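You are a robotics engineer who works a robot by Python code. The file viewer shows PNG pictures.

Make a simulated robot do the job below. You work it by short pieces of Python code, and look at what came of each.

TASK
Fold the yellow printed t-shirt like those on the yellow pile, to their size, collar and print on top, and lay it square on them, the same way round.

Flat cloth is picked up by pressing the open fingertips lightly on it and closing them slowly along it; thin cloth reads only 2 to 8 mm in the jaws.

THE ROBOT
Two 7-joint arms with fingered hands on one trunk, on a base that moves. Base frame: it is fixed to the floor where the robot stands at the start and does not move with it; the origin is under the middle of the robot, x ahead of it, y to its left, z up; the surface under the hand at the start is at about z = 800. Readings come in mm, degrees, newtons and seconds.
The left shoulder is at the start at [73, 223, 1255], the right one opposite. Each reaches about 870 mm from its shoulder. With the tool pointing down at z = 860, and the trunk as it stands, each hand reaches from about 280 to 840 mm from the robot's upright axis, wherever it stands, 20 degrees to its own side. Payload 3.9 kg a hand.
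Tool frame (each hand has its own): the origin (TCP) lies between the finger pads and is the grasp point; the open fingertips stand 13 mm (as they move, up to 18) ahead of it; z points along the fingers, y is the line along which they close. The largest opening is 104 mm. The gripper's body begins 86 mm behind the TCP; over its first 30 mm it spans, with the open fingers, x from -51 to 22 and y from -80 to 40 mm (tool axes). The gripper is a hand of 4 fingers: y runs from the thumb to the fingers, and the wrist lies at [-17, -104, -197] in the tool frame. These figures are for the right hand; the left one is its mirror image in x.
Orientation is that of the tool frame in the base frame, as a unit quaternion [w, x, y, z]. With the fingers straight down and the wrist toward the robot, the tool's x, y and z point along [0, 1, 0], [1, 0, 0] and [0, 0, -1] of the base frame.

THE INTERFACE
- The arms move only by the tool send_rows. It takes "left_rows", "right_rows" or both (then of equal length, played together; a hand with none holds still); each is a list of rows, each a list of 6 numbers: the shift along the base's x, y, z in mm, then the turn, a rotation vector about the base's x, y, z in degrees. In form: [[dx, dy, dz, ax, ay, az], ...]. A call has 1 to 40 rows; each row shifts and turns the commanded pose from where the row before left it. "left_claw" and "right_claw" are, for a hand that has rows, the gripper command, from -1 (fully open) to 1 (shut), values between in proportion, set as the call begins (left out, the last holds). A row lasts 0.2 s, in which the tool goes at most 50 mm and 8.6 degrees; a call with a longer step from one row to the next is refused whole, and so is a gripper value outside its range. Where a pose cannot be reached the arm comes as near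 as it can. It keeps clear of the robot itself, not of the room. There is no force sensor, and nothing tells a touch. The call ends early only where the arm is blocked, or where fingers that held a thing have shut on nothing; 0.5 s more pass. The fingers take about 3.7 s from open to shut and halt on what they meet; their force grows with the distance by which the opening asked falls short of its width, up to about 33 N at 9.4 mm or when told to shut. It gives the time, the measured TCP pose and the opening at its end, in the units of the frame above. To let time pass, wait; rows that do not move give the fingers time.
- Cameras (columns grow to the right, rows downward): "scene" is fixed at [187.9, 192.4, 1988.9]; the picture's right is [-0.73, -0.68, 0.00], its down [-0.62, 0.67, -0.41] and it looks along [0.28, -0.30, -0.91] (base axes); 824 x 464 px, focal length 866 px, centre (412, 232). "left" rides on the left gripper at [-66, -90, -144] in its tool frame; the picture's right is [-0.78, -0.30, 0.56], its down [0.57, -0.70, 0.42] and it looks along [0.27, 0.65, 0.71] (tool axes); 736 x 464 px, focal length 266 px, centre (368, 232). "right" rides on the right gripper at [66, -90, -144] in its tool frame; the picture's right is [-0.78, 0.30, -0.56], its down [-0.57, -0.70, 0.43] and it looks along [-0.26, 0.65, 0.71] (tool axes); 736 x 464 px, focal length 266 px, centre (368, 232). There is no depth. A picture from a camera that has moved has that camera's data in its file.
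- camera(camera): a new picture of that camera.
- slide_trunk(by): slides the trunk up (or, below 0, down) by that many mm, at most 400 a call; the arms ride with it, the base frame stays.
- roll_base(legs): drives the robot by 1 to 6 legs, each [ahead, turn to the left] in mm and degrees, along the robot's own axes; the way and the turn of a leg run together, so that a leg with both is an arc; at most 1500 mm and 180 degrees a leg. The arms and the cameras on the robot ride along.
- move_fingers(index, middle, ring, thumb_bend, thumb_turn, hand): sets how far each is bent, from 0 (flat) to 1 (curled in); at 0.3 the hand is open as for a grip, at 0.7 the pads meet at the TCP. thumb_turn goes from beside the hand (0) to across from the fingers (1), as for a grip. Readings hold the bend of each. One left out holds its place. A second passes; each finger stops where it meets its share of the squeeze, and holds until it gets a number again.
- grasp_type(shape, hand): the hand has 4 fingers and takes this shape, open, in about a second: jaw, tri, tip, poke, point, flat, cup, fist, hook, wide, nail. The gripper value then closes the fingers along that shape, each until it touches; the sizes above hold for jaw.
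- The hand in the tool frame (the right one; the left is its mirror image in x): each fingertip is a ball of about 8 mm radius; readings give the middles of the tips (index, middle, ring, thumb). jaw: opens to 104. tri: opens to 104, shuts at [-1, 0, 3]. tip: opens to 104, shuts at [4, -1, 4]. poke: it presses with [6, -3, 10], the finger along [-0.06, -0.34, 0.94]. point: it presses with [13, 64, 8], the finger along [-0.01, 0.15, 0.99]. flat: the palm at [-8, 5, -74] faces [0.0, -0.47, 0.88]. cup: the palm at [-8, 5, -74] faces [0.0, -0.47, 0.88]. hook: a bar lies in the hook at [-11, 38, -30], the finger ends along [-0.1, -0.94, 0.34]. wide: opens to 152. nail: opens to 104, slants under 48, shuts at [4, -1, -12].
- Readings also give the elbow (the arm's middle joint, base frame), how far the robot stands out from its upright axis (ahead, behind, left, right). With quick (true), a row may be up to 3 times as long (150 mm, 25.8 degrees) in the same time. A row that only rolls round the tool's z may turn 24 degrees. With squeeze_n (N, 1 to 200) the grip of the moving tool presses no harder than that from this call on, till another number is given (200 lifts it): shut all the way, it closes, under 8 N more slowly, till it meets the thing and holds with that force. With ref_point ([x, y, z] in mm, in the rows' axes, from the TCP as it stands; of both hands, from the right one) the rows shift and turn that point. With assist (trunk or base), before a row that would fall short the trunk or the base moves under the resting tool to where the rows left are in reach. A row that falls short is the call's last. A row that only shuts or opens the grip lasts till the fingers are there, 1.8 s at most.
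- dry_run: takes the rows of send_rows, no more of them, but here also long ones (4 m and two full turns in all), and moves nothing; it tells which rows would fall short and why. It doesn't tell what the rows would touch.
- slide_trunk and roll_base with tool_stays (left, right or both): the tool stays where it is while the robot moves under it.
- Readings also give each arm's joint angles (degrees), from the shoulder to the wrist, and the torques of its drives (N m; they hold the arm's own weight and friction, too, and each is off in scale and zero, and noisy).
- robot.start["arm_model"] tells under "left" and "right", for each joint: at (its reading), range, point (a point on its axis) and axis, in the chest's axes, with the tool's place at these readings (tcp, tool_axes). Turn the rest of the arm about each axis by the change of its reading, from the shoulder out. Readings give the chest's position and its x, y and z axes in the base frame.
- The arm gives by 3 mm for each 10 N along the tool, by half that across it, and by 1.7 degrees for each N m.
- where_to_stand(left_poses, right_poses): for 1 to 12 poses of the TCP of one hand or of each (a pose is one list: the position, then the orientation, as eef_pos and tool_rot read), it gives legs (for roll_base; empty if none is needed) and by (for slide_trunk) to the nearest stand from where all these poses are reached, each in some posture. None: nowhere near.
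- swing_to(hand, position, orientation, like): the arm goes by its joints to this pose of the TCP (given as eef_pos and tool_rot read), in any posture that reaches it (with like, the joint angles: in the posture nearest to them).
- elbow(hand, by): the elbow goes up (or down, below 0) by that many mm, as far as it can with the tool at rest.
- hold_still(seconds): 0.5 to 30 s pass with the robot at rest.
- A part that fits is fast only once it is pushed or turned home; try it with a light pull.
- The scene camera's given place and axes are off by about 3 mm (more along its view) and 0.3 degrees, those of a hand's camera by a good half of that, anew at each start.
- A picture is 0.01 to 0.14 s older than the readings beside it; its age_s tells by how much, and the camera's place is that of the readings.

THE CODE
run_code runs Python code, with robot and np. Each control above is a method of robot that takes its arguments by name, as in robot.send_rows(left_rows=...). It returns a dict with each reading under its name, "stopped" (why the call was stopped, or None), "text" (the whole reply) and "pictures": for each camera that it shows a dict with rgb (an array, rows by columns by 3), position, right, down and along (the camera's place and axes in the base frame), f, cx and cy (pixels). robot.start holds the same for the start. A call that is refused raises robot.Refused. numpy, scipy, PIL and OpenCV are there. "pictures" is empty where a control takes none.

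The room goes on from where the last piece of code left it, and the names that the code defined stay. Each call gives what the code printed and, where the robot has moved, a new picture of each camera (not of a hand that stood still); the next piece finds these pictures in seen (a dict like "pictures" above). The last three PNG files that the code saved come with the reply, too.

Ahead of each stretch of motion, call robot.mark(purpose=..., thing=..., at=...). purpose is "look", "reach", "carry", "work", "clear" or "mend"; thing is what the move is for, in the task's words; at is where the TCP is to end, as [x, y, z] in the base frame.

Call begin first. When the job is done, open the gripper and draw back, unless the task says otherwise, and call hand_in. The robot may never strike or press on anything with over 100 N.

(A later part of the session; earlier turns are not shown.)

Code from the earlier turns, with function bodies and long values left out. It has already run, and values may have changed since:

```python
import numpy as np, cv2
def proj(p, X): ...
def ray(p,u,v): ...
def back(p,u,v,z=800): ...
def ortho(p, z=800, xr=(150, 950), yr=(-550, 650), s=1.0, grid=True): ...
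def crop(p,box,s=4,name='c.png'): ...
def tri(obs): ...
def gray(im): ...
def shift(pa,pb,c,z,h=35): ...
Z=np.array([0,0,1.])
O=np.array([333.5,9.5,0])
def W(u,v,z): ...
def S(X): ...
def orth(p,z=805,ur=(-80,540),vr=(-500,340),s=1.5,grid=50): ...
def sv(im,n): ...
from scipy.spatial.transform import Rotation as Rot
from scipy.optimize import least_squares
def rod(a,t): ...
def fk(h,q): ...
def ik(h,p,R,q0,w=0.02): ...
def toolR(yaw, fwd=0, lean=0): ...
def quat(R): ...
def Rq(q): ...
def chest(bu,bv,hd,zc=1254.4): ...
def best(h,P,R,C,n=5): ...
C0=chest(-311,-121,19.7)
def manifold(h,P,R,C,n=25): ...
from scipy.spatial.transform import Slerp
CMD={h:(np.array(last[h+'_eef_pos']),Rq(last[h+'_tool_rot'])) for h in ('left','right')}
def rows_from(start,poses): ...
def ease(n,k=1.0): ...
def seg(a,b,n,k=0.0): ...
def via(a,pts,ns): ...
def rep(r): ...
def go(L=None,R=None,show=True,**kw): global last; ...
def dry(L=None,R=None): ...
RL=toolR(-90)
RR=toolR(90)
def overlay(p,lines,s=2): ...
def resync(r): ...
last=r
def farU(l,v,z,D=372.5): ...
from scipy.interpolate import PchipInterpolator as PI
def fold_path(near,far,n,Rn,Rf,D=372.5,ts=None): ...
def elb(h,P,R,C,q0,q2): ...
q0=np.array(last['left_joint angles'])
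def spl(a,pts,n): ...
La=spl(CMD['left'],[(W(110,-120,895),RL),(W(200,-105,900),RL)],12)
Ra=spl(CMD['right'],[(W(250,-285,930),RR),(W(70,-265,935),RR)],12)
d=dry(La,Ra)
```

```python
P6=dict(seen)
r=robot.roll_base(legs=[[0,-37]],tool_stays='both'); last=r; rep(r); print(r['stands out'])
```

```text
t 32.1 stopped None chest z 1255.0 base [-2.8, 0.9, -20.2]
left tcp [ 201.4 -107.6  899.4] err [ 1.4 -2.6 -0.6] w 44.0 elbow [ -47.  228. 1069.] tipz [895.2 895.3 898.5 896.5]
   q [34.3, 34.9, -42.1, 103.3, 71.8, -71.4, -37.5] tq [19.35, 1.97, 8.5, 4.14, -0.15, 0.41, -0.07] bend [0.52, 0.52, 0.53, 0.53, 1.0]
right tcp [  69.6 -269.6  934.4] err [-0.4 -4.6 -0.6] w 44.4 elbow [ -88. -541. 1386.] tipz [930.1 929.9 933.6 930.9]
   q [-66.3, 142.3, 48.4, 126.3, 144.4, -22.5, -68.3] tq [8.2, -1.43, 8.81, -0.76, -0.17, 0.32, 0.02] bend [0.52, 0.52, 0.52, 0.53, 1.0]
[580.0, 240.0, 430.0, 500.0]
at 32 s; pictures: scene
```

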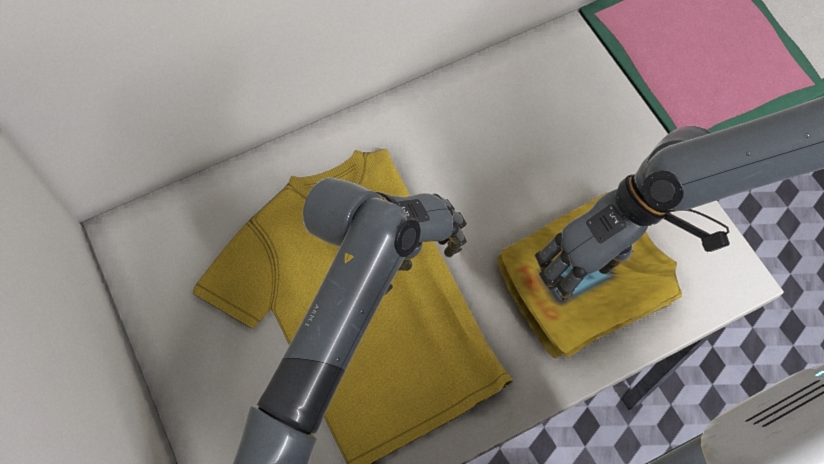

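```python
print(last['text'][-400:])
robot.mark(purpose='mend',thing='right elbow, off its joint limit',at=[float(x) for x in last['right_eef_pos']])
r=robot.elbow(hand='right',by=-300); last=r; rep(r); print(r['text'][-200:])
```

```text
4, 126.3, 144.4, -22.5, -68.3]
right_joint torques: [8.2, -1.43, 8.81, -0.76, -0.17, 0.32, 0.02]
right_elbow: [68.0, -470.0, 1386.2]
trunk travel left (down, up): [-708.0, 232.0]
robot x, y, heading: [-2.8, 0.9, -20.2]
stands out: [580.0, 240.0, 430.0, 500.0]
chest position: [0.4, -0.2, 1255.0]
chest axes: [[0.9365, -0.3506, -0.0002], [0.3506, 0.9365, 0.0], [0.0002, -0.0001, 1.0]]
cut short: leg 1
t 32.6 stopped None chest z 1255.0 base [-2.8, 0.9, -20.2]
left tcp [ 201.2 -107.2  899.4] err [ 1.2 -2.2 -0.6] w 44.0 elbow [ -47.  228. 1069.] tipz [895.2 895.3 898.5 896.5]
   q [34.4, 34.9, -42.1, 103.3, 71.8, -71.5, -37.5] tq [19.85, 1.64, 8.42, 4.05, -0.17, 0.44, -0.07] bend [0.52, 0.52, 0.53, 0.53, 1.0]
right tcp [  69.4 -269.4  934.4] err [-0.6 -4.4 -0.6] w 44.4 elbow [ -88. -541. 1386.] tipz [930.1 929.9 933.6 930.9]
   q [-66.3, 142.3, 48.4, 126.4, 144.4, -22.5, -68.3] tq [7.81, -2.01, 9.05, -1.11, -0.29, 0.28, 0.02] bend [0.52, 0.52, 0.52, 0.53, 1.0]
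robot x, y, heading: [-2.8, 0.9, -20.2]
stands out: [580.0, 240.0, 430.0, 500.0]
chest position: [0.4, -0.2, 1255.0]
chest axes: [[0.9368, -0.3499, -0.0002], [0.3499, 0.9368, 0.0], [0.0001, 0.0, 1.0]]
at 33 s; pictures: scene
```

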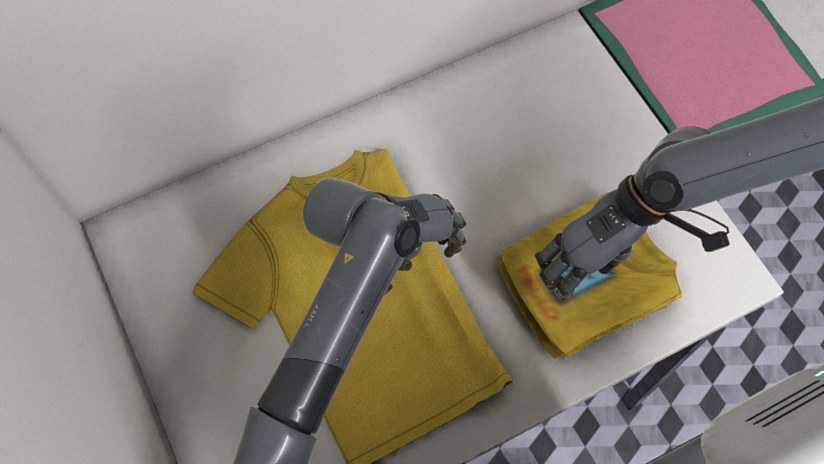

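```python
def curC(r):
    A=np.array(r['chest axes']); 
    hd=np.radians(r['robot x, y, heading'][2]); return np.array(r['chest position']),rod(Z,hd)
C1=curC(last); qa=np.array(last['right_joint angles'])
print(S(C1[0]+C1[1]@fk('right',qa)[0]))
for tgt in [(25,0,935),(25,40,900)]:
    m=manifold('right',W(*tgt),RR,C1,40); print(tgt); print(np.round(m))
```

```text
[  69.8 -267.4  934.7]
(25, 0, 935)
[[-211. -286.  972.    2.   -7.  -48.  120.   21.  -98.  -34.]
 [-156. -349.  977.   13.    6.  -51.  122.   32.  -90.  -22.]
 [-150. -355.  979.   14.    7.  -52.  123.   33.  -89.  -20.]
 [-140. -365.  982.   16.    9.  -53.  123.   35.  -88.  -18.]
 [-139. -366.  983.   17.   10.  -53.  123.   35.  -88.  -18.]
 [-244. -239.  984.   -5.  -17.  -46.  118.   12. -101.  -44.]
 [-253. -226.  990.   -8.  -20.  -46.  117.    9. -102.  -47.]
 [-253. -226.  990.   -8.  -20.  -46.  117.    9. -102.  -47.]
 [-116. -387.  995.   21.   14.  -55.  124.   39.  -84.  -14.]
 [-111. -391.  998.   22.   15.  -56.  124.   40.  -83.  -13.]
 [ -97. -402. 1007.   25.   18.  -58.  124.   42.  -80.  -10.]
 [ -84. -412. 1017.   28.   21.  -59.  125.   43.  -78.   -8.]
 [ -63. -426. 1036.   33.   25.  -62.  125.   46.  -73.   -4.]
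 [ -58. -429. 1041.   34.   25.  -63.  125.   46.  -72.   -3.]
 [ -53. -422. 1042.   34.   23.  -50.  108. -122.   72.  156.]
 [ -25. -446. 1080.   43.   31.  -69.  126.   50.  -65.    3.]
 [ -22. -447. 1084.   44.   32.  -70.  126.   50.  -64.    4.]
 [  -6. -452. 1107.   49.   34.  -74.  127.   52.  -59.    7.]
 [  -1. -453. 1116.   51.   35.  -75.  127.   52.  -58.    9.]
 [  10. -445. 1127.   54.   34.  -67.  108. -110.   55.  166.]
 [  11. -455. 1138.   56.   37.  -79.  127.   53.  -54.   12.]
 [  13. -455. 1141.   57.   37.  -80.  127.   53.  -53.   12.]
 [  25. -454. 1166.   62.   38.  -84.  127.   53.  -49.   16.]
 [  50. -437. 1245.   80.   40.  -99.  127.   52.  -35.   28.]
 [  59. -394. 1329.   99.   36. -116.  125.   38.  -18.   53.]
 [  58. -385. 1341.  102.   34. -119.  124.   33.  -15.   60.]
 [  53. -352. 1370.  110.   30. -124.  110.  -46.    3.  145.]
 [  53. -351. 1372.  110.   29. -125.  111.  -39.    1.  139.]
 [  53. -353. 1372.  110.   30. -127.  115.  -16.   -3.  114.]
 [  18. -272. 1432.  126.   18. -120.  112. -151.    0.  -89.]
 [  15. -266. 1433.  127.   17. -124.  108. -127.   -5. -113.]]
(25, 40, 900)
[[-185. -300.  973.    8.   -4.  -53.  112.   24.  -87.  -29.]
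 [-182. -303.  973.    8.   -3.  -53.  112.   24.  -87.  -28.]
 [-199. -286.  974.    5.   -7.  -52.  111.   21.  -89.  -32.]
 [-202. -282.  974.    4.   -8.  -51.  111.   20.  -89.  -33.]
 [-216. -267.  976.    1.  -11.  -50.  110.   17.  -90.  -36.]
 [-158. -326.  977.   13.    2.  -55.  113.   28.  -84.  -23.]
 [-156. -327.  977.   14.    2.  -55.  113.   29.  -84.  -22.]
 [-156. -328.  977.   14.    2.  -55.  113.   29.  -84.  -22.]
 [-155. -329.  977.   14.    2.  -56.  113.   29.  -84.  -22.]
 [-153. -330.  978.   14.    3.  -56.  113.   29.  -83.  -22.]
 [-147. -336.  980.   16.    4.  -56.  113.   30.  -83.  -20.]
 [-142. -339.  981.   16.    5.  -57.  113.   31.  -82.  -20.]
 [-235. -244.  983.   -3.  -16.  -49.  109.   12.  -92.  -41.]
 [-242. -235.  986.   -5.  -18.  -48.  109.   11.  -93.  -43.]
 [-123. -355.  988.   20.    8.  -59.  114.   34.  -79.  -16.]
 [-248. -225.  990.   -6.  -20.  -48.  108.    9.  -93.  -45.]
 [-248. -225.  990.   -6.  -20.  -48.  108.    9.  -93.  -45.]
 [-113. -362.  993.   22.   10.  -60.  114.   35.  -78.  -14.]
 [ -78. -384. 1014.   30.   16.  -65.  115.   40.  -72.   -7.]
 [ -73. -387. 1018.   31.   16.  -65.  116.   40.  -71.   -6.]
 [ -48. -391. 1038.   36.   18.  -55.   99. -126.   67.  156.]
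 [ -50. -398. 1038.   36.   20.  -69.  116.   43.  -67.   -2.]
 [ -46. -400. 1041.   37.   20.  -70.  116.   43.  -66.   -1.]
 [ -38. -403. 1049.   40.   21.  -71.  116.   44.  -64.    1.]
 [ -37. -404. 1050.   40.   22.  -71.  116.   44.  -64.    1.]
 [ -36. -404. 1051.   40.   22.  -71.  116.   44.  -64.    1.]
 [ -24. -408. 1064.   43.   23.  -74.  117.   46.  -61.    3.]
 [ -23. -408. 1065.   43.   23.  -74.  117.   46.  -61.    4.]
 [ -21. -409. 1068.   44.   24.  -74.  117.   46.  -61.    4.]
 [  -2. -413. 1091.   50.   26.  -78.  117.   47.  -56.    8.]
 [  17. -414. 1121.   56.   28.  -83.  117.   49.  -51.   13.]
 [  28. -405. 1135.   59.   27.  -76.   99. -110.   48.  169.]
 [  60. -307. 1341.  107.   19. -125.  103.  -32.   -1.  134.]
 [  21. -231. 1399.  123.    9. -119.  104. -161.    3.  -77.]
 [  21. -231. 1399.  123.    9. -119.  104. -161.    3.  -77.]]
at 33 s; pictures: none, as the robot has not moved
```

```python
for qb0,tgt in (([25,18,-58,124,42,-80,-10],(25,0,935)),([80,40,-99,127,52,-35,28],(25,0,935))):
    qb,e=ik('right',C1[1].T@(W(*tgt)-C1[0]),C1[1].T@RR,np.array(qb0,float))
    for t in np.linspace(0,1,11):
        x,Rr,pts,_=fk('right',qa+(qb-qa)*t); print(round(t,1),np.round(S(C1[0]+C1[1]@x)),np.round(S(O+C1[1]@Rr[:,2]),1),np.round(S(C1[0]+C1[1]@pts[3])))
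resync(last)
La=spl(CMD['left'],[(W(290,-90,895),RL),(W(365,-20,880),RL)],12)
Ra=spl(CMD['right'],[(W(40,-150,925),RR),(W(25,0,890),RR)],12)
d=dry(La,Ra)
```

```text
0.0 [  70. -267.  935.] [ 0. -0. -1.] [ -86. -540. 1387.]
0.1 [  97. -362.  951.] [ 0.  -0.1 -1. ] [-141. -576. 1389.]
0.2 [  98. -434.  956.] [ 0.  -0.1 -1. ] [-194. -606. 1368.]
0.3 [  85. -476.  943.] [-0.  -0.1 -1. ] [-237. -626. 1326.]
0.4 [  71. -481.  914.] [-0.1 -0.1 -1. ] [-264. -634. 1269.]
0.5 [  63. -449.  880.] [-0.1 -0.  -1. ] [-271. -630. 1203.]
0.6 [  64. -384.  852.] [-0.2  0.  -1. ] [-258. -610. 1138.]
0.7 [  69. -296.  842.] [-0.2  0.1 -1. ] [-228. -576. 1080.]
0.8 [  69. -195.  853.] [-0.2  0.1 -1. ] [-185. -529. 1037.]
0.9 [ 56. -93. 886.] [-0.1  0.  -1. ] [-139. -470. 1012.]
1.0 [ 25.   0. 935.] [ 0.  0. -1.] [ -96. -403. 1007.]
0.0 [  70. -267.  935.] [ 0. -0. -1.] [ -86. -540. 1387.]
0.1 [ 116. -358.  963.] [ 0.1 -0.1 -1. ] [-138. -568. 1400.]
0.2 [ 138. -421.  984.] [ 0.1 -0.1 -1. ] [-185. -595. 1387.]
0.3 [ 148. -446.  987.] [ 0.1 -0.  -1. ] [-216. -617. 1352.]
0.4 [ 159. -430.  976.] [ 0.1  0.1 -1. ] [-224. -631. 1303.]
0.5 [ 172. -375.  963.] [ 0.1  0.2 -1. ] [-205. -633. 1251.]
0.6 [ 178. -289.  957.] [ 0.   0.3 -1. ] [-163. -622. 1208.]
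0.7 [ 166. -188.  961.] [-0.   0.3 -0.9] [-105. -595. 1184.]
0.8 [131. -94. 966.] [-0.1  0.3 -1. ] [ -43. -554. 1182.]
0.9 [ 77. -27. 959.] [-0.1  0.2 -1. ] [  12. -500. 1204.]
1.0 [ 25.  -0. 935.] [ 0.  0. -1.] [  50. -437. 1245.]
right hand would fall short: row 3, 4, 5, 6, 7, 8, 9, 10, 11, 12 (row 3: joint 1, 2 at its end (1 is at the shoulder); short by 18.0 mm and 0.0 degrees; another posture of the arm reaches the last pose; with assist the robot looks for a place from which the rows are in reach)
left fingertips at the last pose, as now bent (base frame): [[651.0, -158.0, 876.0], [670.0, -166.0, 876.0], [690.0, -172.0, 879.0], [681.0, -104.0, 877.0]]
right fingertips at the last pose, as now bent (base frame): [[358.0, 32.0, 886.0], [378.0, 26.0, 886.0], [398.0, 19.0, 890.0], [347.0, -28.0, 887.0]]
at 33 s; pictures: scene
```

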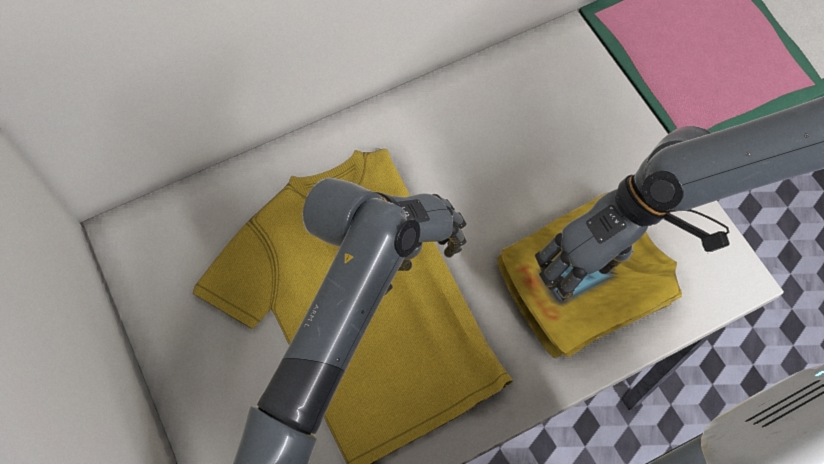

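```python
robot.mark(purpose='reach',thing='yellow t-shirt, left side fold line',at=[float(x) for x in W(398,40,815)])
La=spl(CMD['left'],[(W(295,-95,893),RL),(W(365,-20,880),RL)],9)
r=go(La,None)
tgt=(25,10,945)
qb,e=ik('right',C1[1].T@(W(*tgt)-C1[0]),C1[1].T@RR,np.array([62,38,-84,127,53,-49,16.]))
path=[np.round(S(C1[0]+C1[1]@fk('right',qa+(qb-qa)*t)[0])) for t in np.linspace(0,1,11)]; print(np.array(path))
if min(p[2] for p in path)>915 and not r['stopped']:
    robot.mark(purpose='reach',thing='yellow t-shirt, left side fold line at the hem',at=[float(x) for x in W(25,40,815)])
    r=robot.swing_to(hand='right',position=[float(x) for x in W(*tgt)],orientation=[float(x) for x in quat(RR)],like=[float(x) for x in qb])
    last=r; CMD['right']=(W(*tgt),RR); rep(r)
```

```text
t 34.9 stopped None chest z 1255.0 base [-2.8, 0.9, -20.2]
left tcp [364.1 -19.8 879.8] err [-0.9  0.2 -0.2] w 44.2 elbow [  39.  142. 1141.] tipz [875.8 875.7 878.8 876.8]
   q [58.3, 22.6, -36.8, 44.0, 85.1, -76.0, -73.4] tq [26.86, 4.78, 5.25, 3.86, -0.01, 0.19, -0.04] bend [0.52, 0.52, 0.53, 0.53, 1.0]
right tcp [  69.6 -269.3  934.3] err [ 0.2  0.1 -0.1] w 44.4 elbow [ -88. -541. 1386.] tipz [930.  929.8 933.5 930.8]
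   q [-66.3, 142.3, 48.4, 126.3, 144.4, -22.5, -68.3] tq [7.48, -2.01, 9.32, -1.13, -0.22, 0.17, 0.03] bend [0.52, 0.52, 0.52, 0.53, 1.0]
[[  70. -267.  935.]
 [ 109. -356.  960.]
 [ 126. -419.  977.]
 [ 131. -448.  977.]
 [ 135. -440.  963.]
 [ 144. -395.  945.]
 [ 151. -318.  934.]
 [ 147. -224.  934.]
 [ 124. -127.  942.]
 [  80.  -45.  949.]
 [  25.   10.  945.]]
t 39.5 stopped None chest z 1255.0 base [-2.8, 0.9, -20.2]
left tcp [365.  -19.9 880.2] err [-0.   0.1  0.2] w 44.2 elbow [  40.  141. 1142.] tipz [876.2 876.1 879.2 877.2]
   q [58.5, 22.5, -36.8, 43.8, 85.0, -75.9, -73.4] tq [27.93, 4.31, 5.52, 3.64, 0.06, 0.14, -0.07] bend [0.52, 0.52, 0.53, 0.53, 1.0]
right tcp [ 25.4  10.3 944.7] err [ 0.4  0.3 -0.3] w 44.4 elbow [  27. -446. 1164.] tipz [940.6 940.4 944.  941. ]
   q [62.7, 36.0, -82.5, 126.3, 54.5, -50.6, 15.7] tq [9.61, -0.11, 11.7, 2.33, -1.08, 0.67, 0.04] bend [0.52, 0.52, 0.52, 0.53, 1.0]
at 40 s; pictures: scene, right, left
```

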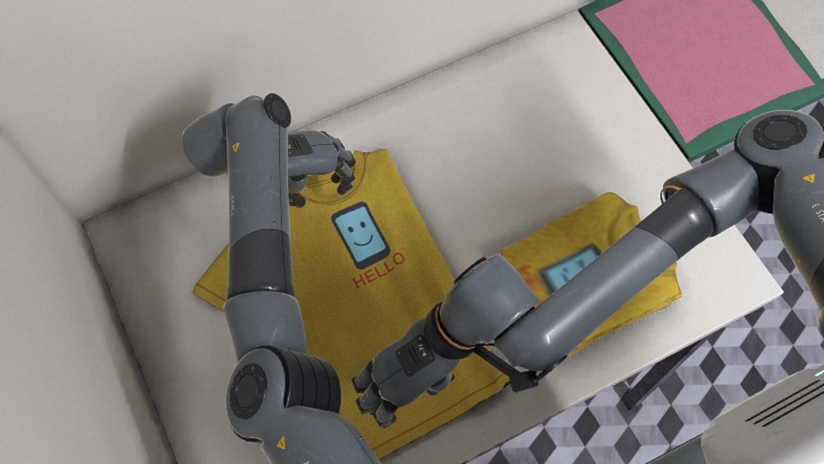

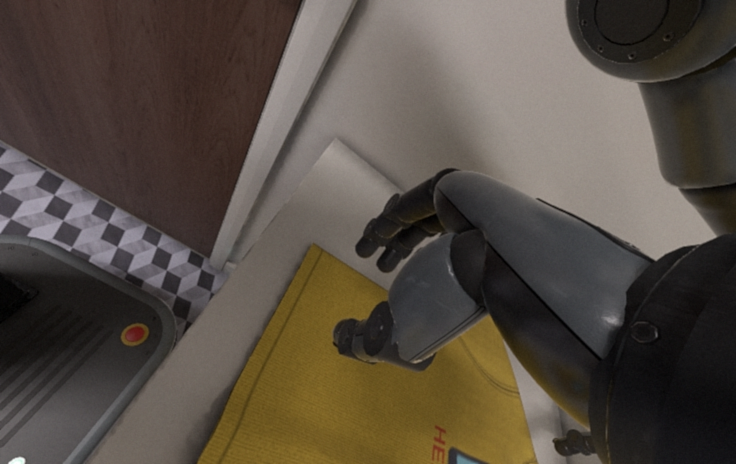

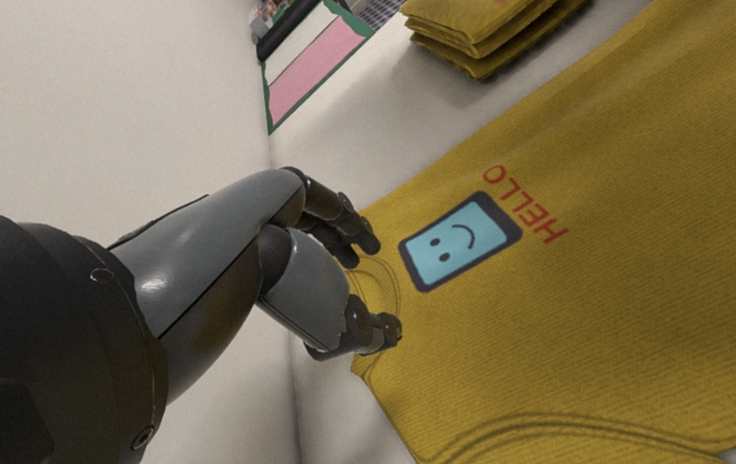

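```python
P7=dict(seen)
robot.mark(purpose='reach',thing='yellow t-shirt, left side fold line',at=[float(x) for x in W(398,40,815)])
r=robot.roll_base(legs=[[0,-16]],tool_stays='both'); last=r; rep(r); print(r['text'][-120:])
P8={k:robot.camera(camera=k)['pictures'][k] for k in ('left','right')}
sv(orth(P8['left'],805,(150,480),(-200,200),2.5),'a.png')
sv(orth(P8['right'],805,(-80,250),(-150,250),2.5),'b.png')
```

```text
t 42.9 stopped None chest z 1254.8 base [1.1, 1.9, -36.5]
left tcp [364.6 -18.2 879.4] err [-0.4  1.8 -0.6] w 44.2 elbow [  48.  197. 1113.] tipz [875.1 875.1 878.3 876.6]
   q [35.4, 47.5, -27.0, 73.0, 88.2, -73.7, -62.9] tq [22.89, 7.14, 8.22, 3.11, 0.0, 0.21, -0.06] bend [0.52, 0.52, 0.53, 0.53, 1.0]
right tcp [ 24.8  10.8 945.3] err [-0.2  0.8  0.3] w 44.4 elbow [ -28. -437. 1166.] tipz [941.  940.8 944.6 941.8]
   q [69.5, 17.7, -83.6, 114.2, 64.8, -50.6, 4.3] tq [9.42, -0.48, 12.8, 2.59, -0.94, 0.7, 0.02] bend [0.52, 0.52, 0.52, 0.53, 1.0]
st position: [0.5, -0.1, 1254.8]
chest axes: [[0.8054, -0.5927, -0.0002], [0.5927, 0.8054, -0.0002], [0.0003, 0.0, 1.0]]
at 43 s; pictures: scene, a.png, b.png
```

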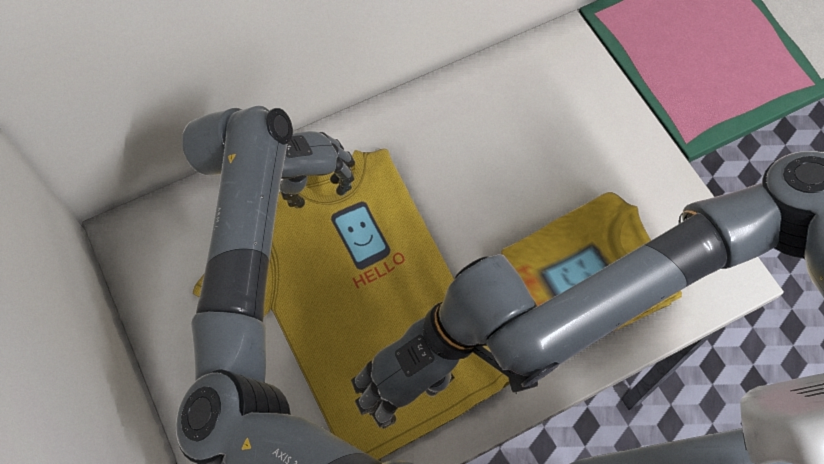

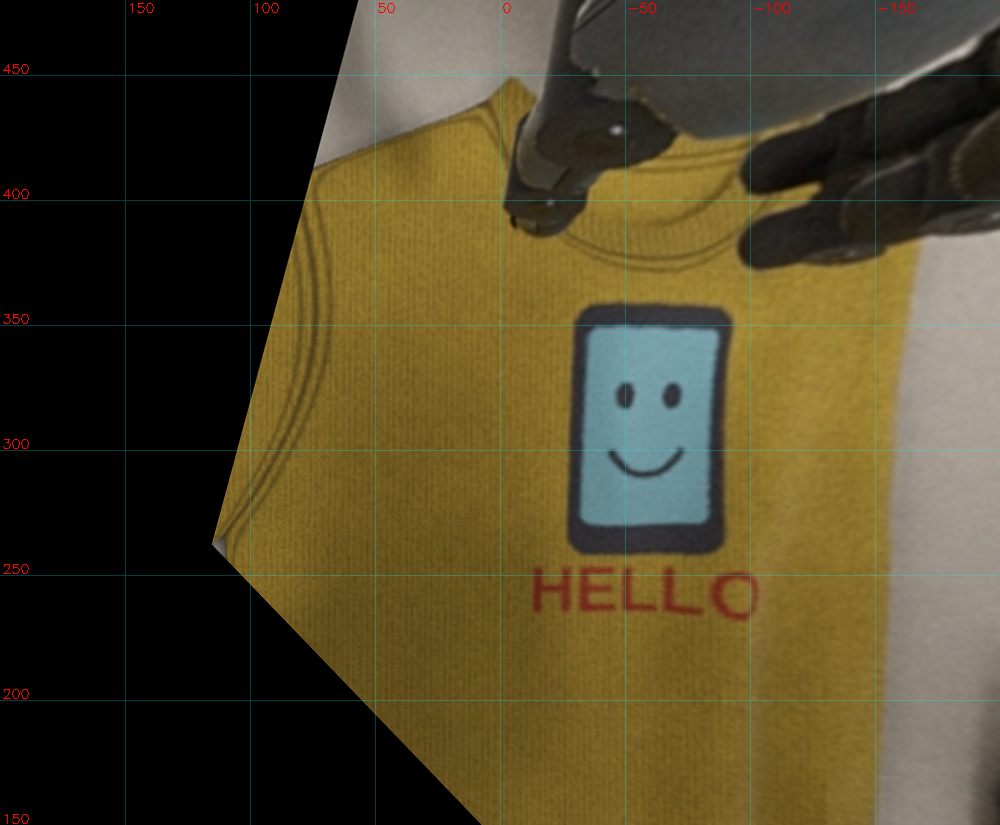

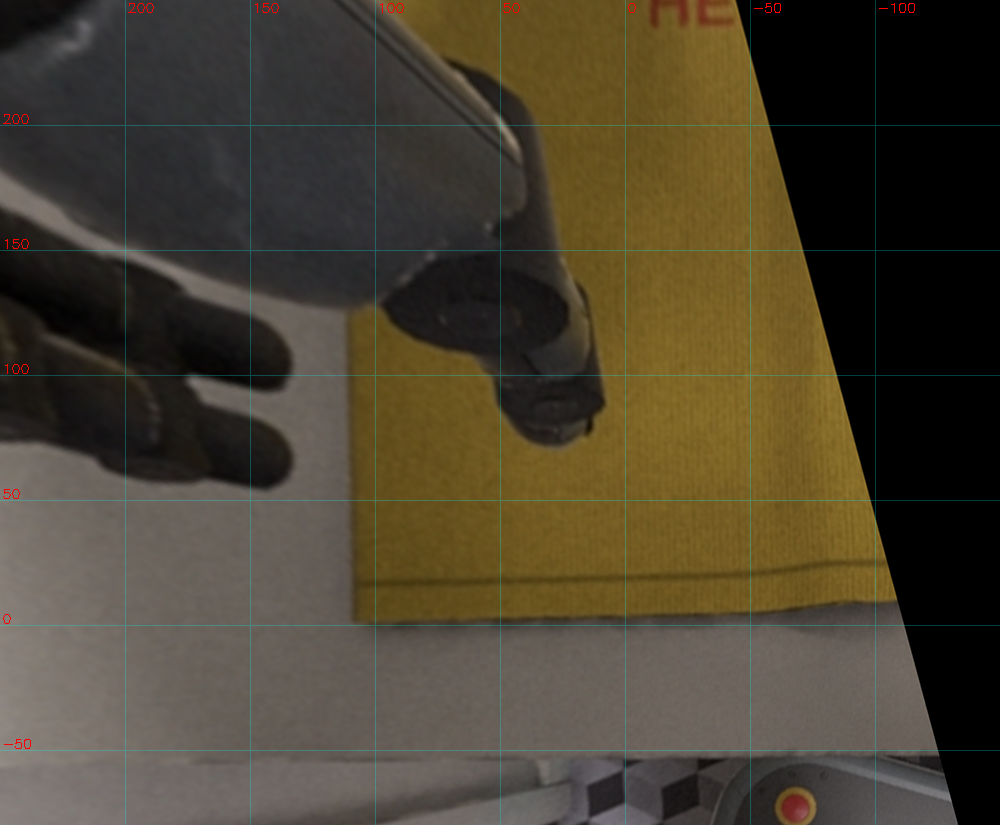

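```python
VL=32
La=spl(CMD['left'],[(W(392,22,845),RL),(W(398,VL,822),RL)],7); Ra=spl(CMD['right'],[(W(25,27,860),RR),(W(25,VL,822),RR)],7)
La+=seg(La[-1],(W(398,VL,814),RL),2); Ra+=seg(Ra[-1],(W(25,VL,814),RR),2)
Lt=via(La[-1],[(W(398,10,814),RL),(W(396,-135,974),RL),(W(398,17,824),RL)],[2,8,8])
Rt=via(Ra[-1],[(W(25,10,814),RR),(W(25,-115,940),RR),(W(25,17,824),toolR(90,0,-12))],[2,8,8])
d=dry(La+Lt,Ra+Rt)
if 'every row is in reach' in d['text']: r=go(La,Ra)
```

```text
every row is in reach
left fingertips at the last pose, as now bent (base frame): [[695.0, -132.0, 819.0], [714.0, -140.0, 819.0], [734.0, -146.0, 822.0], [724.0, -78.0, 820.0]]
right fingertips at the last pose, as now bent (base frame): [[363.0, 48.0, 815.0], [383.0, 42.0, 814.0], [403.0, 35.0, 818.0], [352.0, -11.0, 828.0]]
t 45.0 stopped None chest z 1254.8 base [1.1, 1.9, -36.4]
left tcp [397.7  33.3 814.6] err [-0.3  1.3  0.6] w 44.2 elbow [  80.  138. 1123.] tipz [810.4 810.4 813.7 811.7]
   q [45.7, 38.6, -27.4, 38.9, 89.4, -74.5, -85.7] tq [22.87, 7.24, 4.59, 2.83, 0.0, 0.03, -0.1] bend [0.53, 0.52, 0.53, 0.53, 1.0]
right tcp [ 24.7  33.9 817. ] err [-0.3  1.9  3. ] w 44.4 elbow [ -50. -397. 1106.] tipz [812.6 813.6 816.4 813.3]
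   q [59.9, 8.0, -94.4, 96.1, 56.5, -40.1, -1.2] tq [7.15, -1.58, 8.89, 2.56, -0.66, 0.35, 0.03] bend [0.53, 0.53, 0.52, 0.53, 1.0]
at 45 s; pictures: scene, right, left
```

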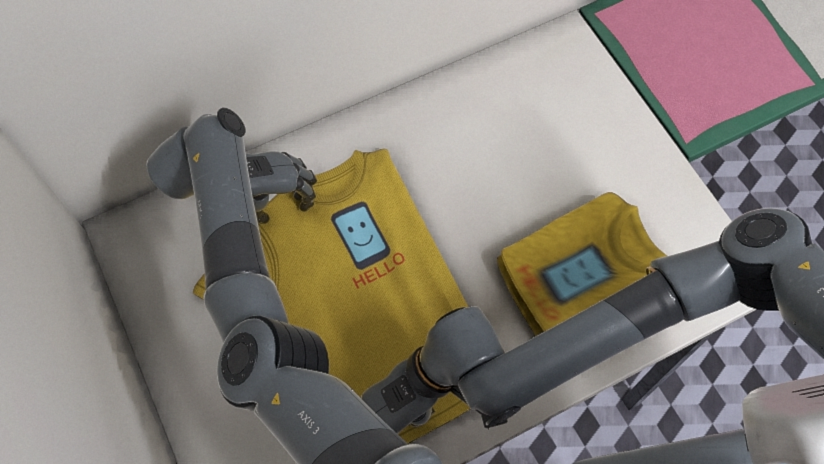

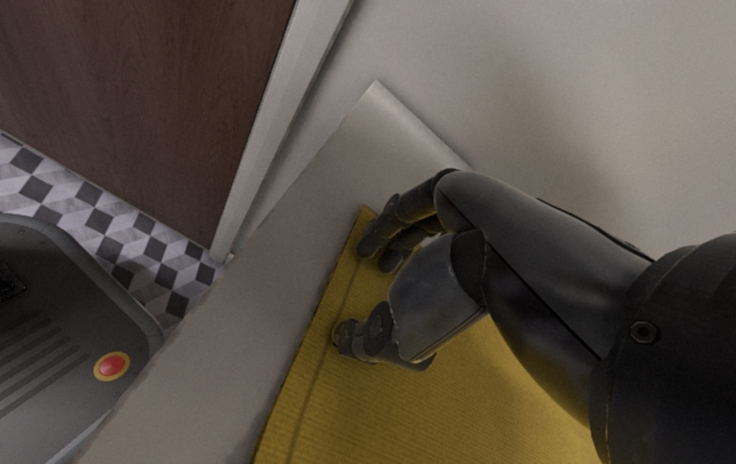

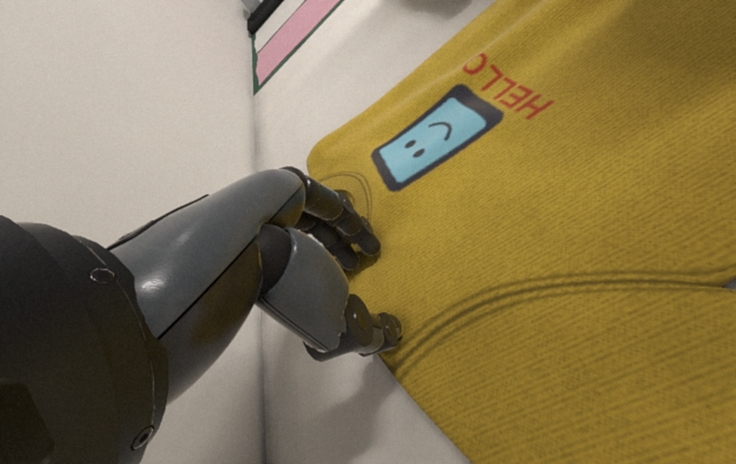

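```python
robot.mark(purpose='work',thing='yellow t-shirt, pinch left side fold line',at=[float(x) for x in W(398,9,814)])
for c,v in ((0.41,24.5),(0.70,17),(1.0,9)):
    r=go(seg(CMD['left'],(W(398,v,811.5),RL),3),seg(CMD['right'],(W(25,v,814),RR),3),left_claw=c,right_claw=c,show=(c==1.0))
    print(r['time_s'],r['left_gripper_width'],r['right_gripper_width'])
    if r['stopped']: break
print(r['left_fingertips'],r['right_fingertips'])
```

```text
46.2 24.2 24.2
47.3 9.7 10.3
t 48.5 stopped None chest z 1254.7 base [1.1, 1.9, -36.4]
left tcp [397.6  11.1 814. ] err [-0.4  2.1  2.5] w 3.3 elbow [  80.  131. 1120.] tipz [810.6 811.2 813.5 813.6]
   q [45.9, 37.1, -28.0, 40.3, 88.1, -73.3, -83.2] tq [22.37, 5.96, 4.01, 2.57, -0.04, 0.22, -0.16] bend [0.7, 0.7, 0.71, 0.68, 1.0]
right tcp [ 24.7  10.8 816.6] err [-0.3  1.8  2.6] w 4.4 elbow [ -52. -419. 1109.] tipz [814.1 813.6 815.9 816.1]
   q [59.6, 12.4, -94.6, 99.7, 56.6, -39.6, -2.1] tq [8.22, -0.66, 8.86, 2.34, -0.55, 0.11, -0.01] bend [0.7, 0.7, 0.71, 0.69, 1.0]
48.5 3.3 4.4
[[-6.8, 8.3, 3.4], [10.9, 7.9, 2.8], [30.6, 5.1, 0.5], [-0.7, -6.7, 0.4]] [[7.7, 9.1, 2.5], [-11.4, 8.4, 3.0], [-30.5, 5.1, 0.8], [-0.8, -3.2, 0.5]]
at 48 s; pictures: scene, right, left
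```

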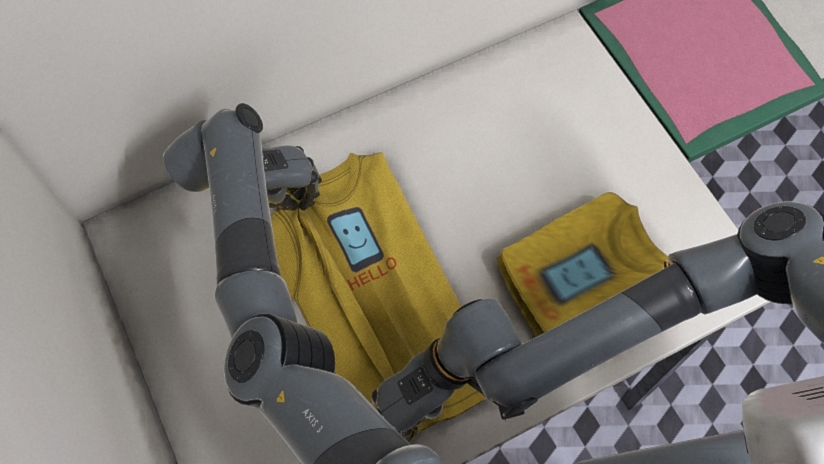

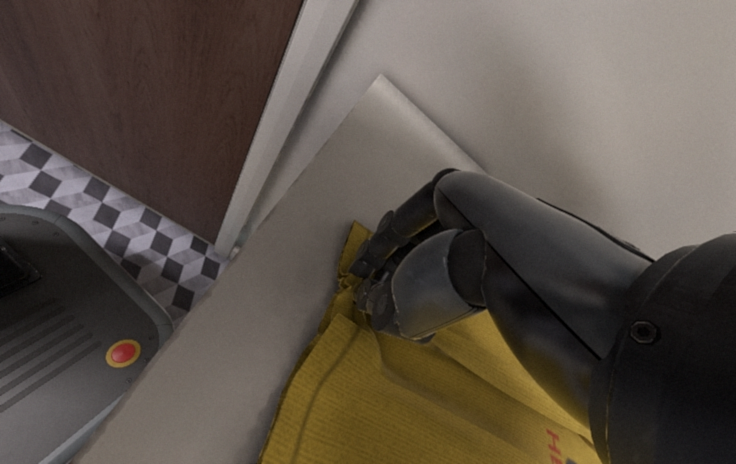

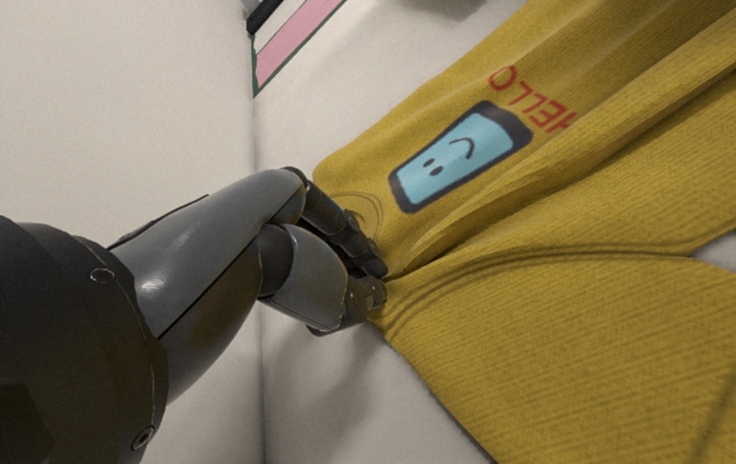

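```python
rep(last)
P9=dict(seen)
print(P9.keys(), {h:S(CMD[h][0]) for h in CMD})
sv(orth(P9['scene'],810,(-60,500),(-260,260),2),'a.png')
crop(P9['left'],(280,60,736,400),3,'b.png')
crop(P9['right'],(240,180,560,464),3,'c.png')
```

```text
t 48.5 stopped None chest z 1254.7 base [1.1, 1.9, -36.4]
left tcp [397.6  11.1 814. ] err [-0.4  2.1  2.5] w 3.3 elbow [  80.  131. 1120.] tipz [810.6 811.2 813.5 813.6]
   q [45.9, 37.1, -28.0, 40.3, 88.1, -73.3, -83.2] tq [22.37, 5.96, 4.01, 2.57, -0.04, 0.22, -0.16] bend [0.7, 0.7, 0.71, 0.68, 1.0]
right tcp [ 24.7  10.8 816.6] err [-0.3  1.8  2.6] w 4.4 elbow [ -52. -419. 1109.] tipz [814.1 813.6 815.9 816.1]
   q [59.6, 12.4, -94.6, 99.7, 56.6, -39.6, -2.1] tq [8.22, -0.66, 8.86, 2.34, -0.55, 0.11, -0.01] bend [0.7, 0.7, 0.71, 0.69, 1.0]
dict_keys(['scene', 'right', 'left']) {'left': array([398. ,   9. , 811.5]), 'right': array([ 25.,   9., 814.])}
at 48 s; pictures: a.png, b.png, c.png
```

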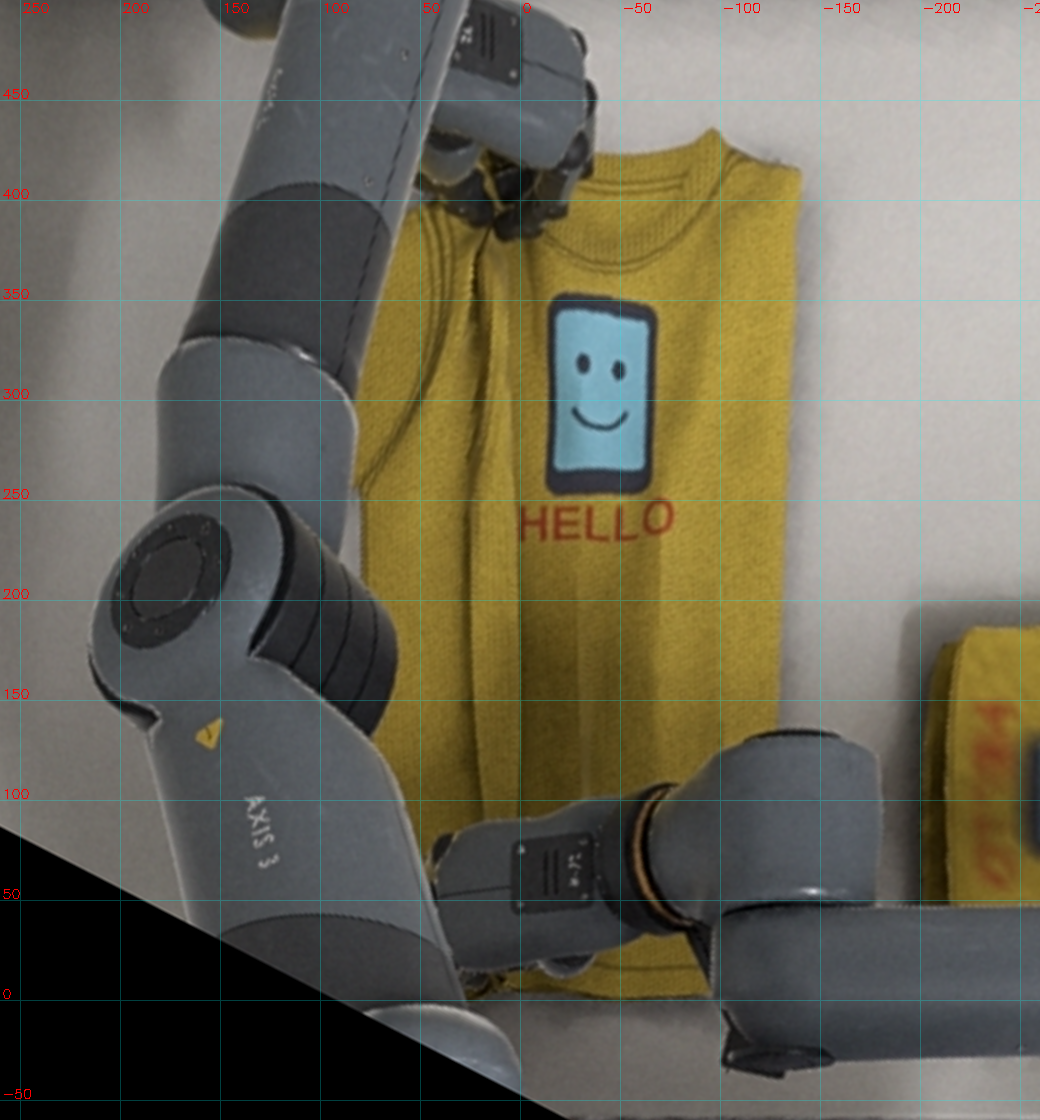

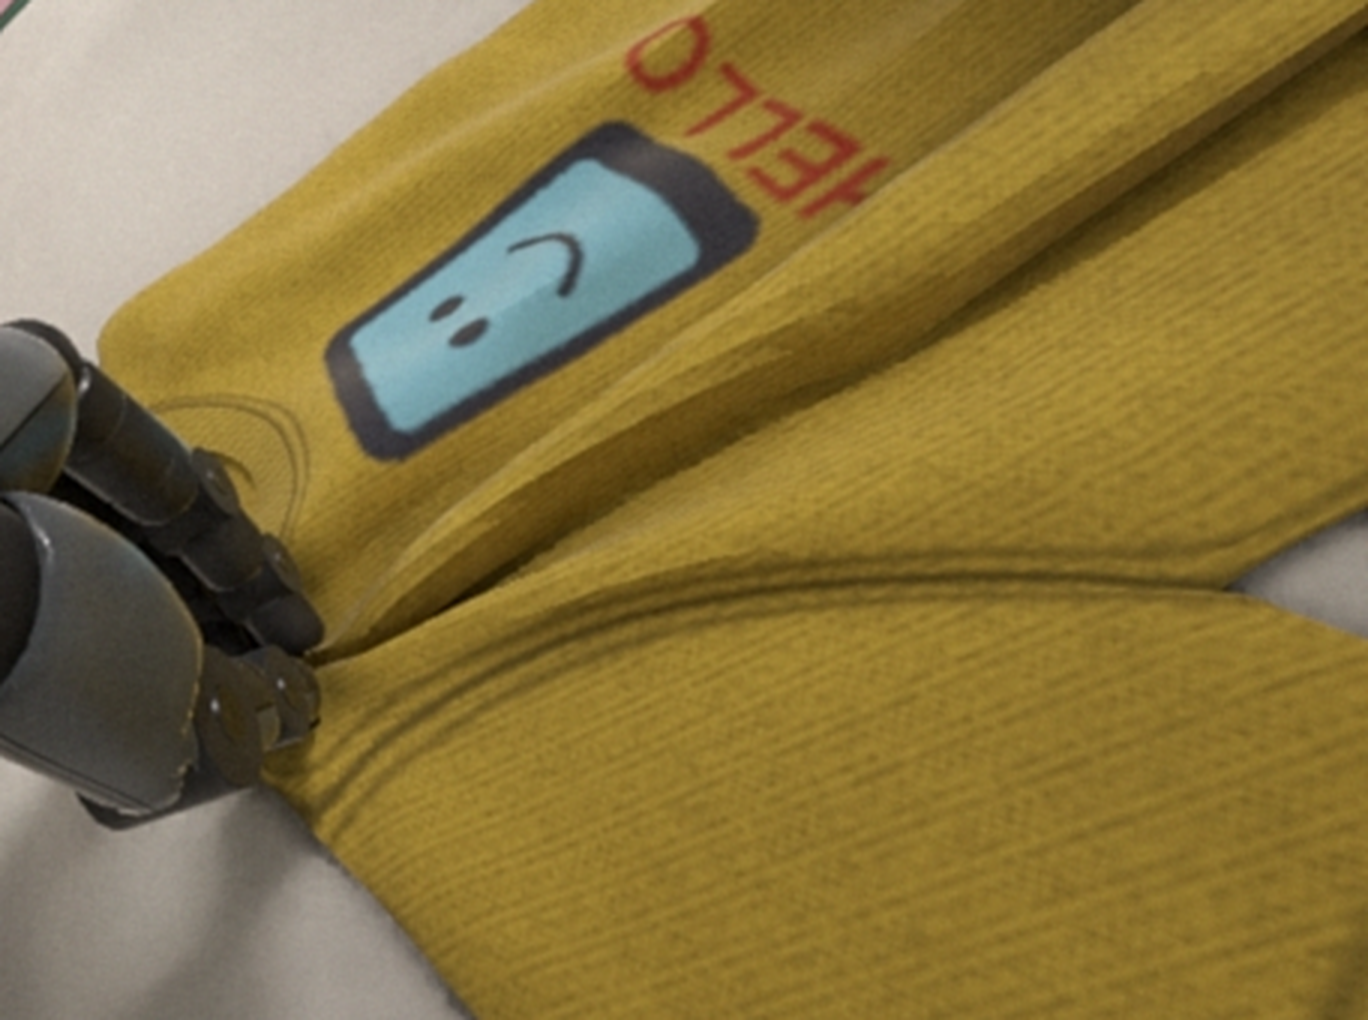

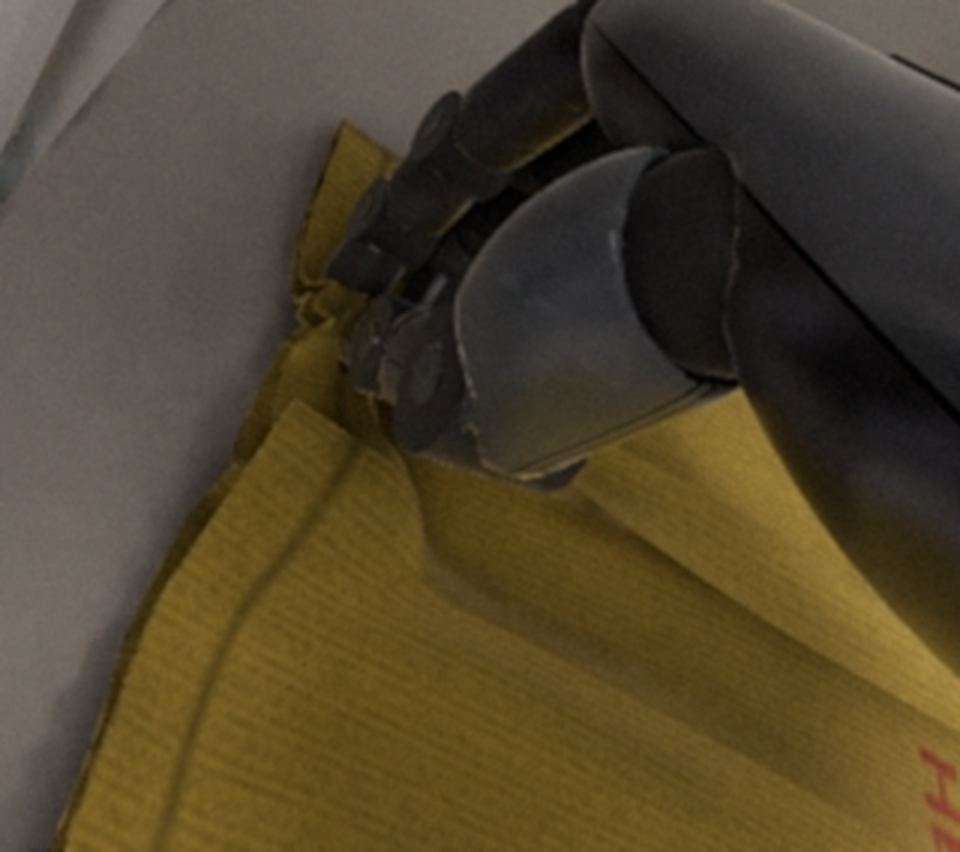

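```python
robot.mark(purpose='work',thing='yellow t-shirt, lift left side fold line',at=[float(x) for x in W(396,-125,974)])
near=[(25,9,814,0),(25,-6,842,0),(25,-40,876,0),(25,-76,909,0),(25,-108,938,0)]
far=[(9,811.5,0),(-8,848,0),(-46,893,0),(-87,936,0),(-125,974,0)]
Ra,La=fold_path(near,far,14,lambda a:toolR(90,0,a),lambda a:toolR(-90,0,a),D=373.5)
d=dry(La,Ra)
if 'every row is in reach' in d['text']: r=go(La,Ra)
```

```text
every row is in reach
left fingertips at the last pose, as now bent (base frame): [[656.0, -245.0, 971.0], [673.0, -251.0, 971.0], [691.0, -255.0, 973.0], [666.0, -234.0, 973.0]]
right fingertips at the last pose, as now bent (base frame): [[316.0, -89.0, 935.0], [334.0, -95.0, 935.0], [351.0, -105.0, 937.0], [321.0, -103.0, 938.0]]
t 51.8 stopped None chest z 1254.5 base [1.1, 1.9, -36.4]
left tcp [ 395.9 -123.8  974. ] err [-0.5  1.2 -0. ] w 1.1 elbow [  95.  132. 1148.] tipz [970.9 971.2 973.  972.9]
   q [51.5, 39.9, -30.3, 68.0, 84.4, -78.1, -51.6] tq [26.25, 6.25, 8.41, 3.49, -0.12, 0.5, -0.12] bend [0.7, 0.7, 0.71, 0.7, 1.0]
right tcp [  25.2 -107.5  938.4] err [0.2 0.5 0.4] w 1.1 elbow [ -73. -540. 1196.] tipz [934.1 934.8 937.4 937.9]
   q [68.1, 40.5, -85.1, 128.0, 71.5, -45.4, -6.2] tq [9.62, 0.92, 11.68, 2.27, -0.64, 0.75, 0.06] bend [0.7, 0.69, 0.71, 0.7, 1.0]
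at 52 s; pictures: scene, right, left
```

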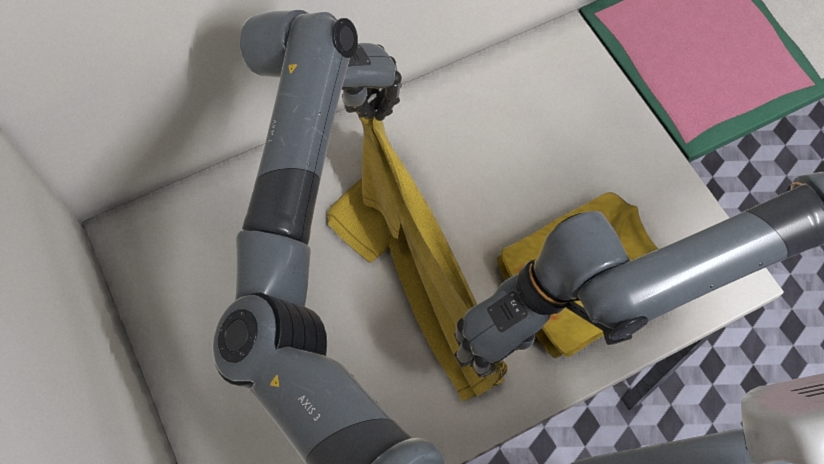

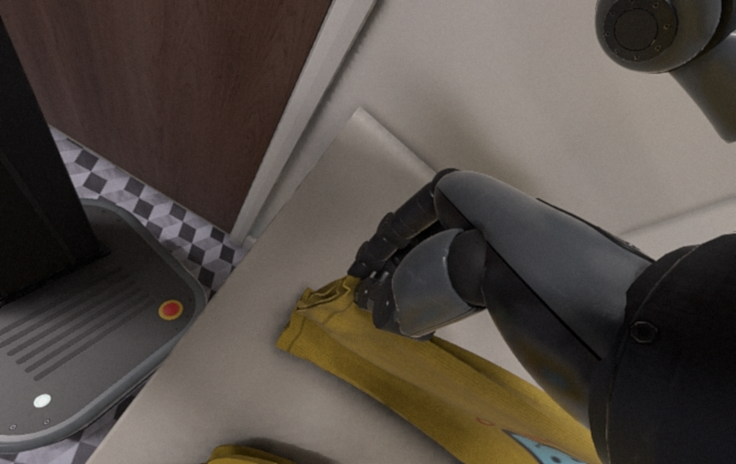

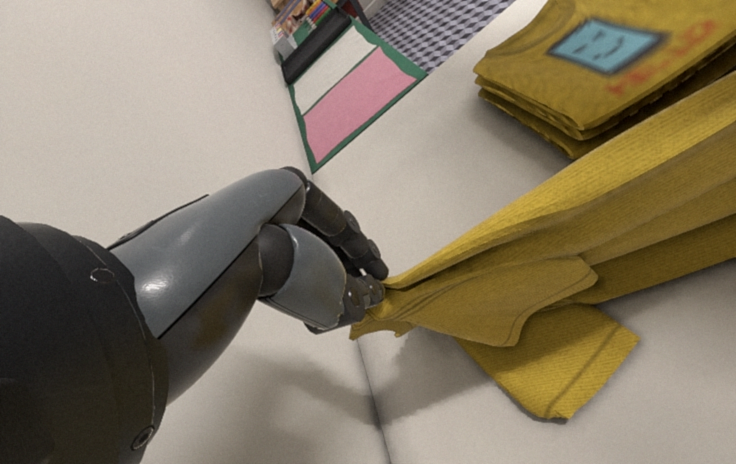

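```python
P10=dict(seen)
crop(P10['scene'],(300,90,540,420),3,'a.png')
crop(P10['left'],(330,180,736,440),3,'b.png')
crop(P10['right'],(240,240,600,464),3,'c.png')
print('sleeve tip',[ (S(X),e) for X,e in [tri([(P10['scene'],(364,203)),(P10['left'],(515,346))])]])
print('sleeve low corner',[ (S(X),e) for X,e in [tri([(P10['scene'],(395,238)),(P10['left'],(598,279))])]])
```

```text
sleeve tip [(array([351.8, -80. , 801.3]), [array([ 0.9, -0.5]), array([1.1, 1.7])])]
sleeve low corner [(array([263.4, -89.8, 838.5]), [array([ 1.4, -0.9]), array([2.7, 2.6])])]
at 52 s; pictures: a.png, b.png, c.png
```

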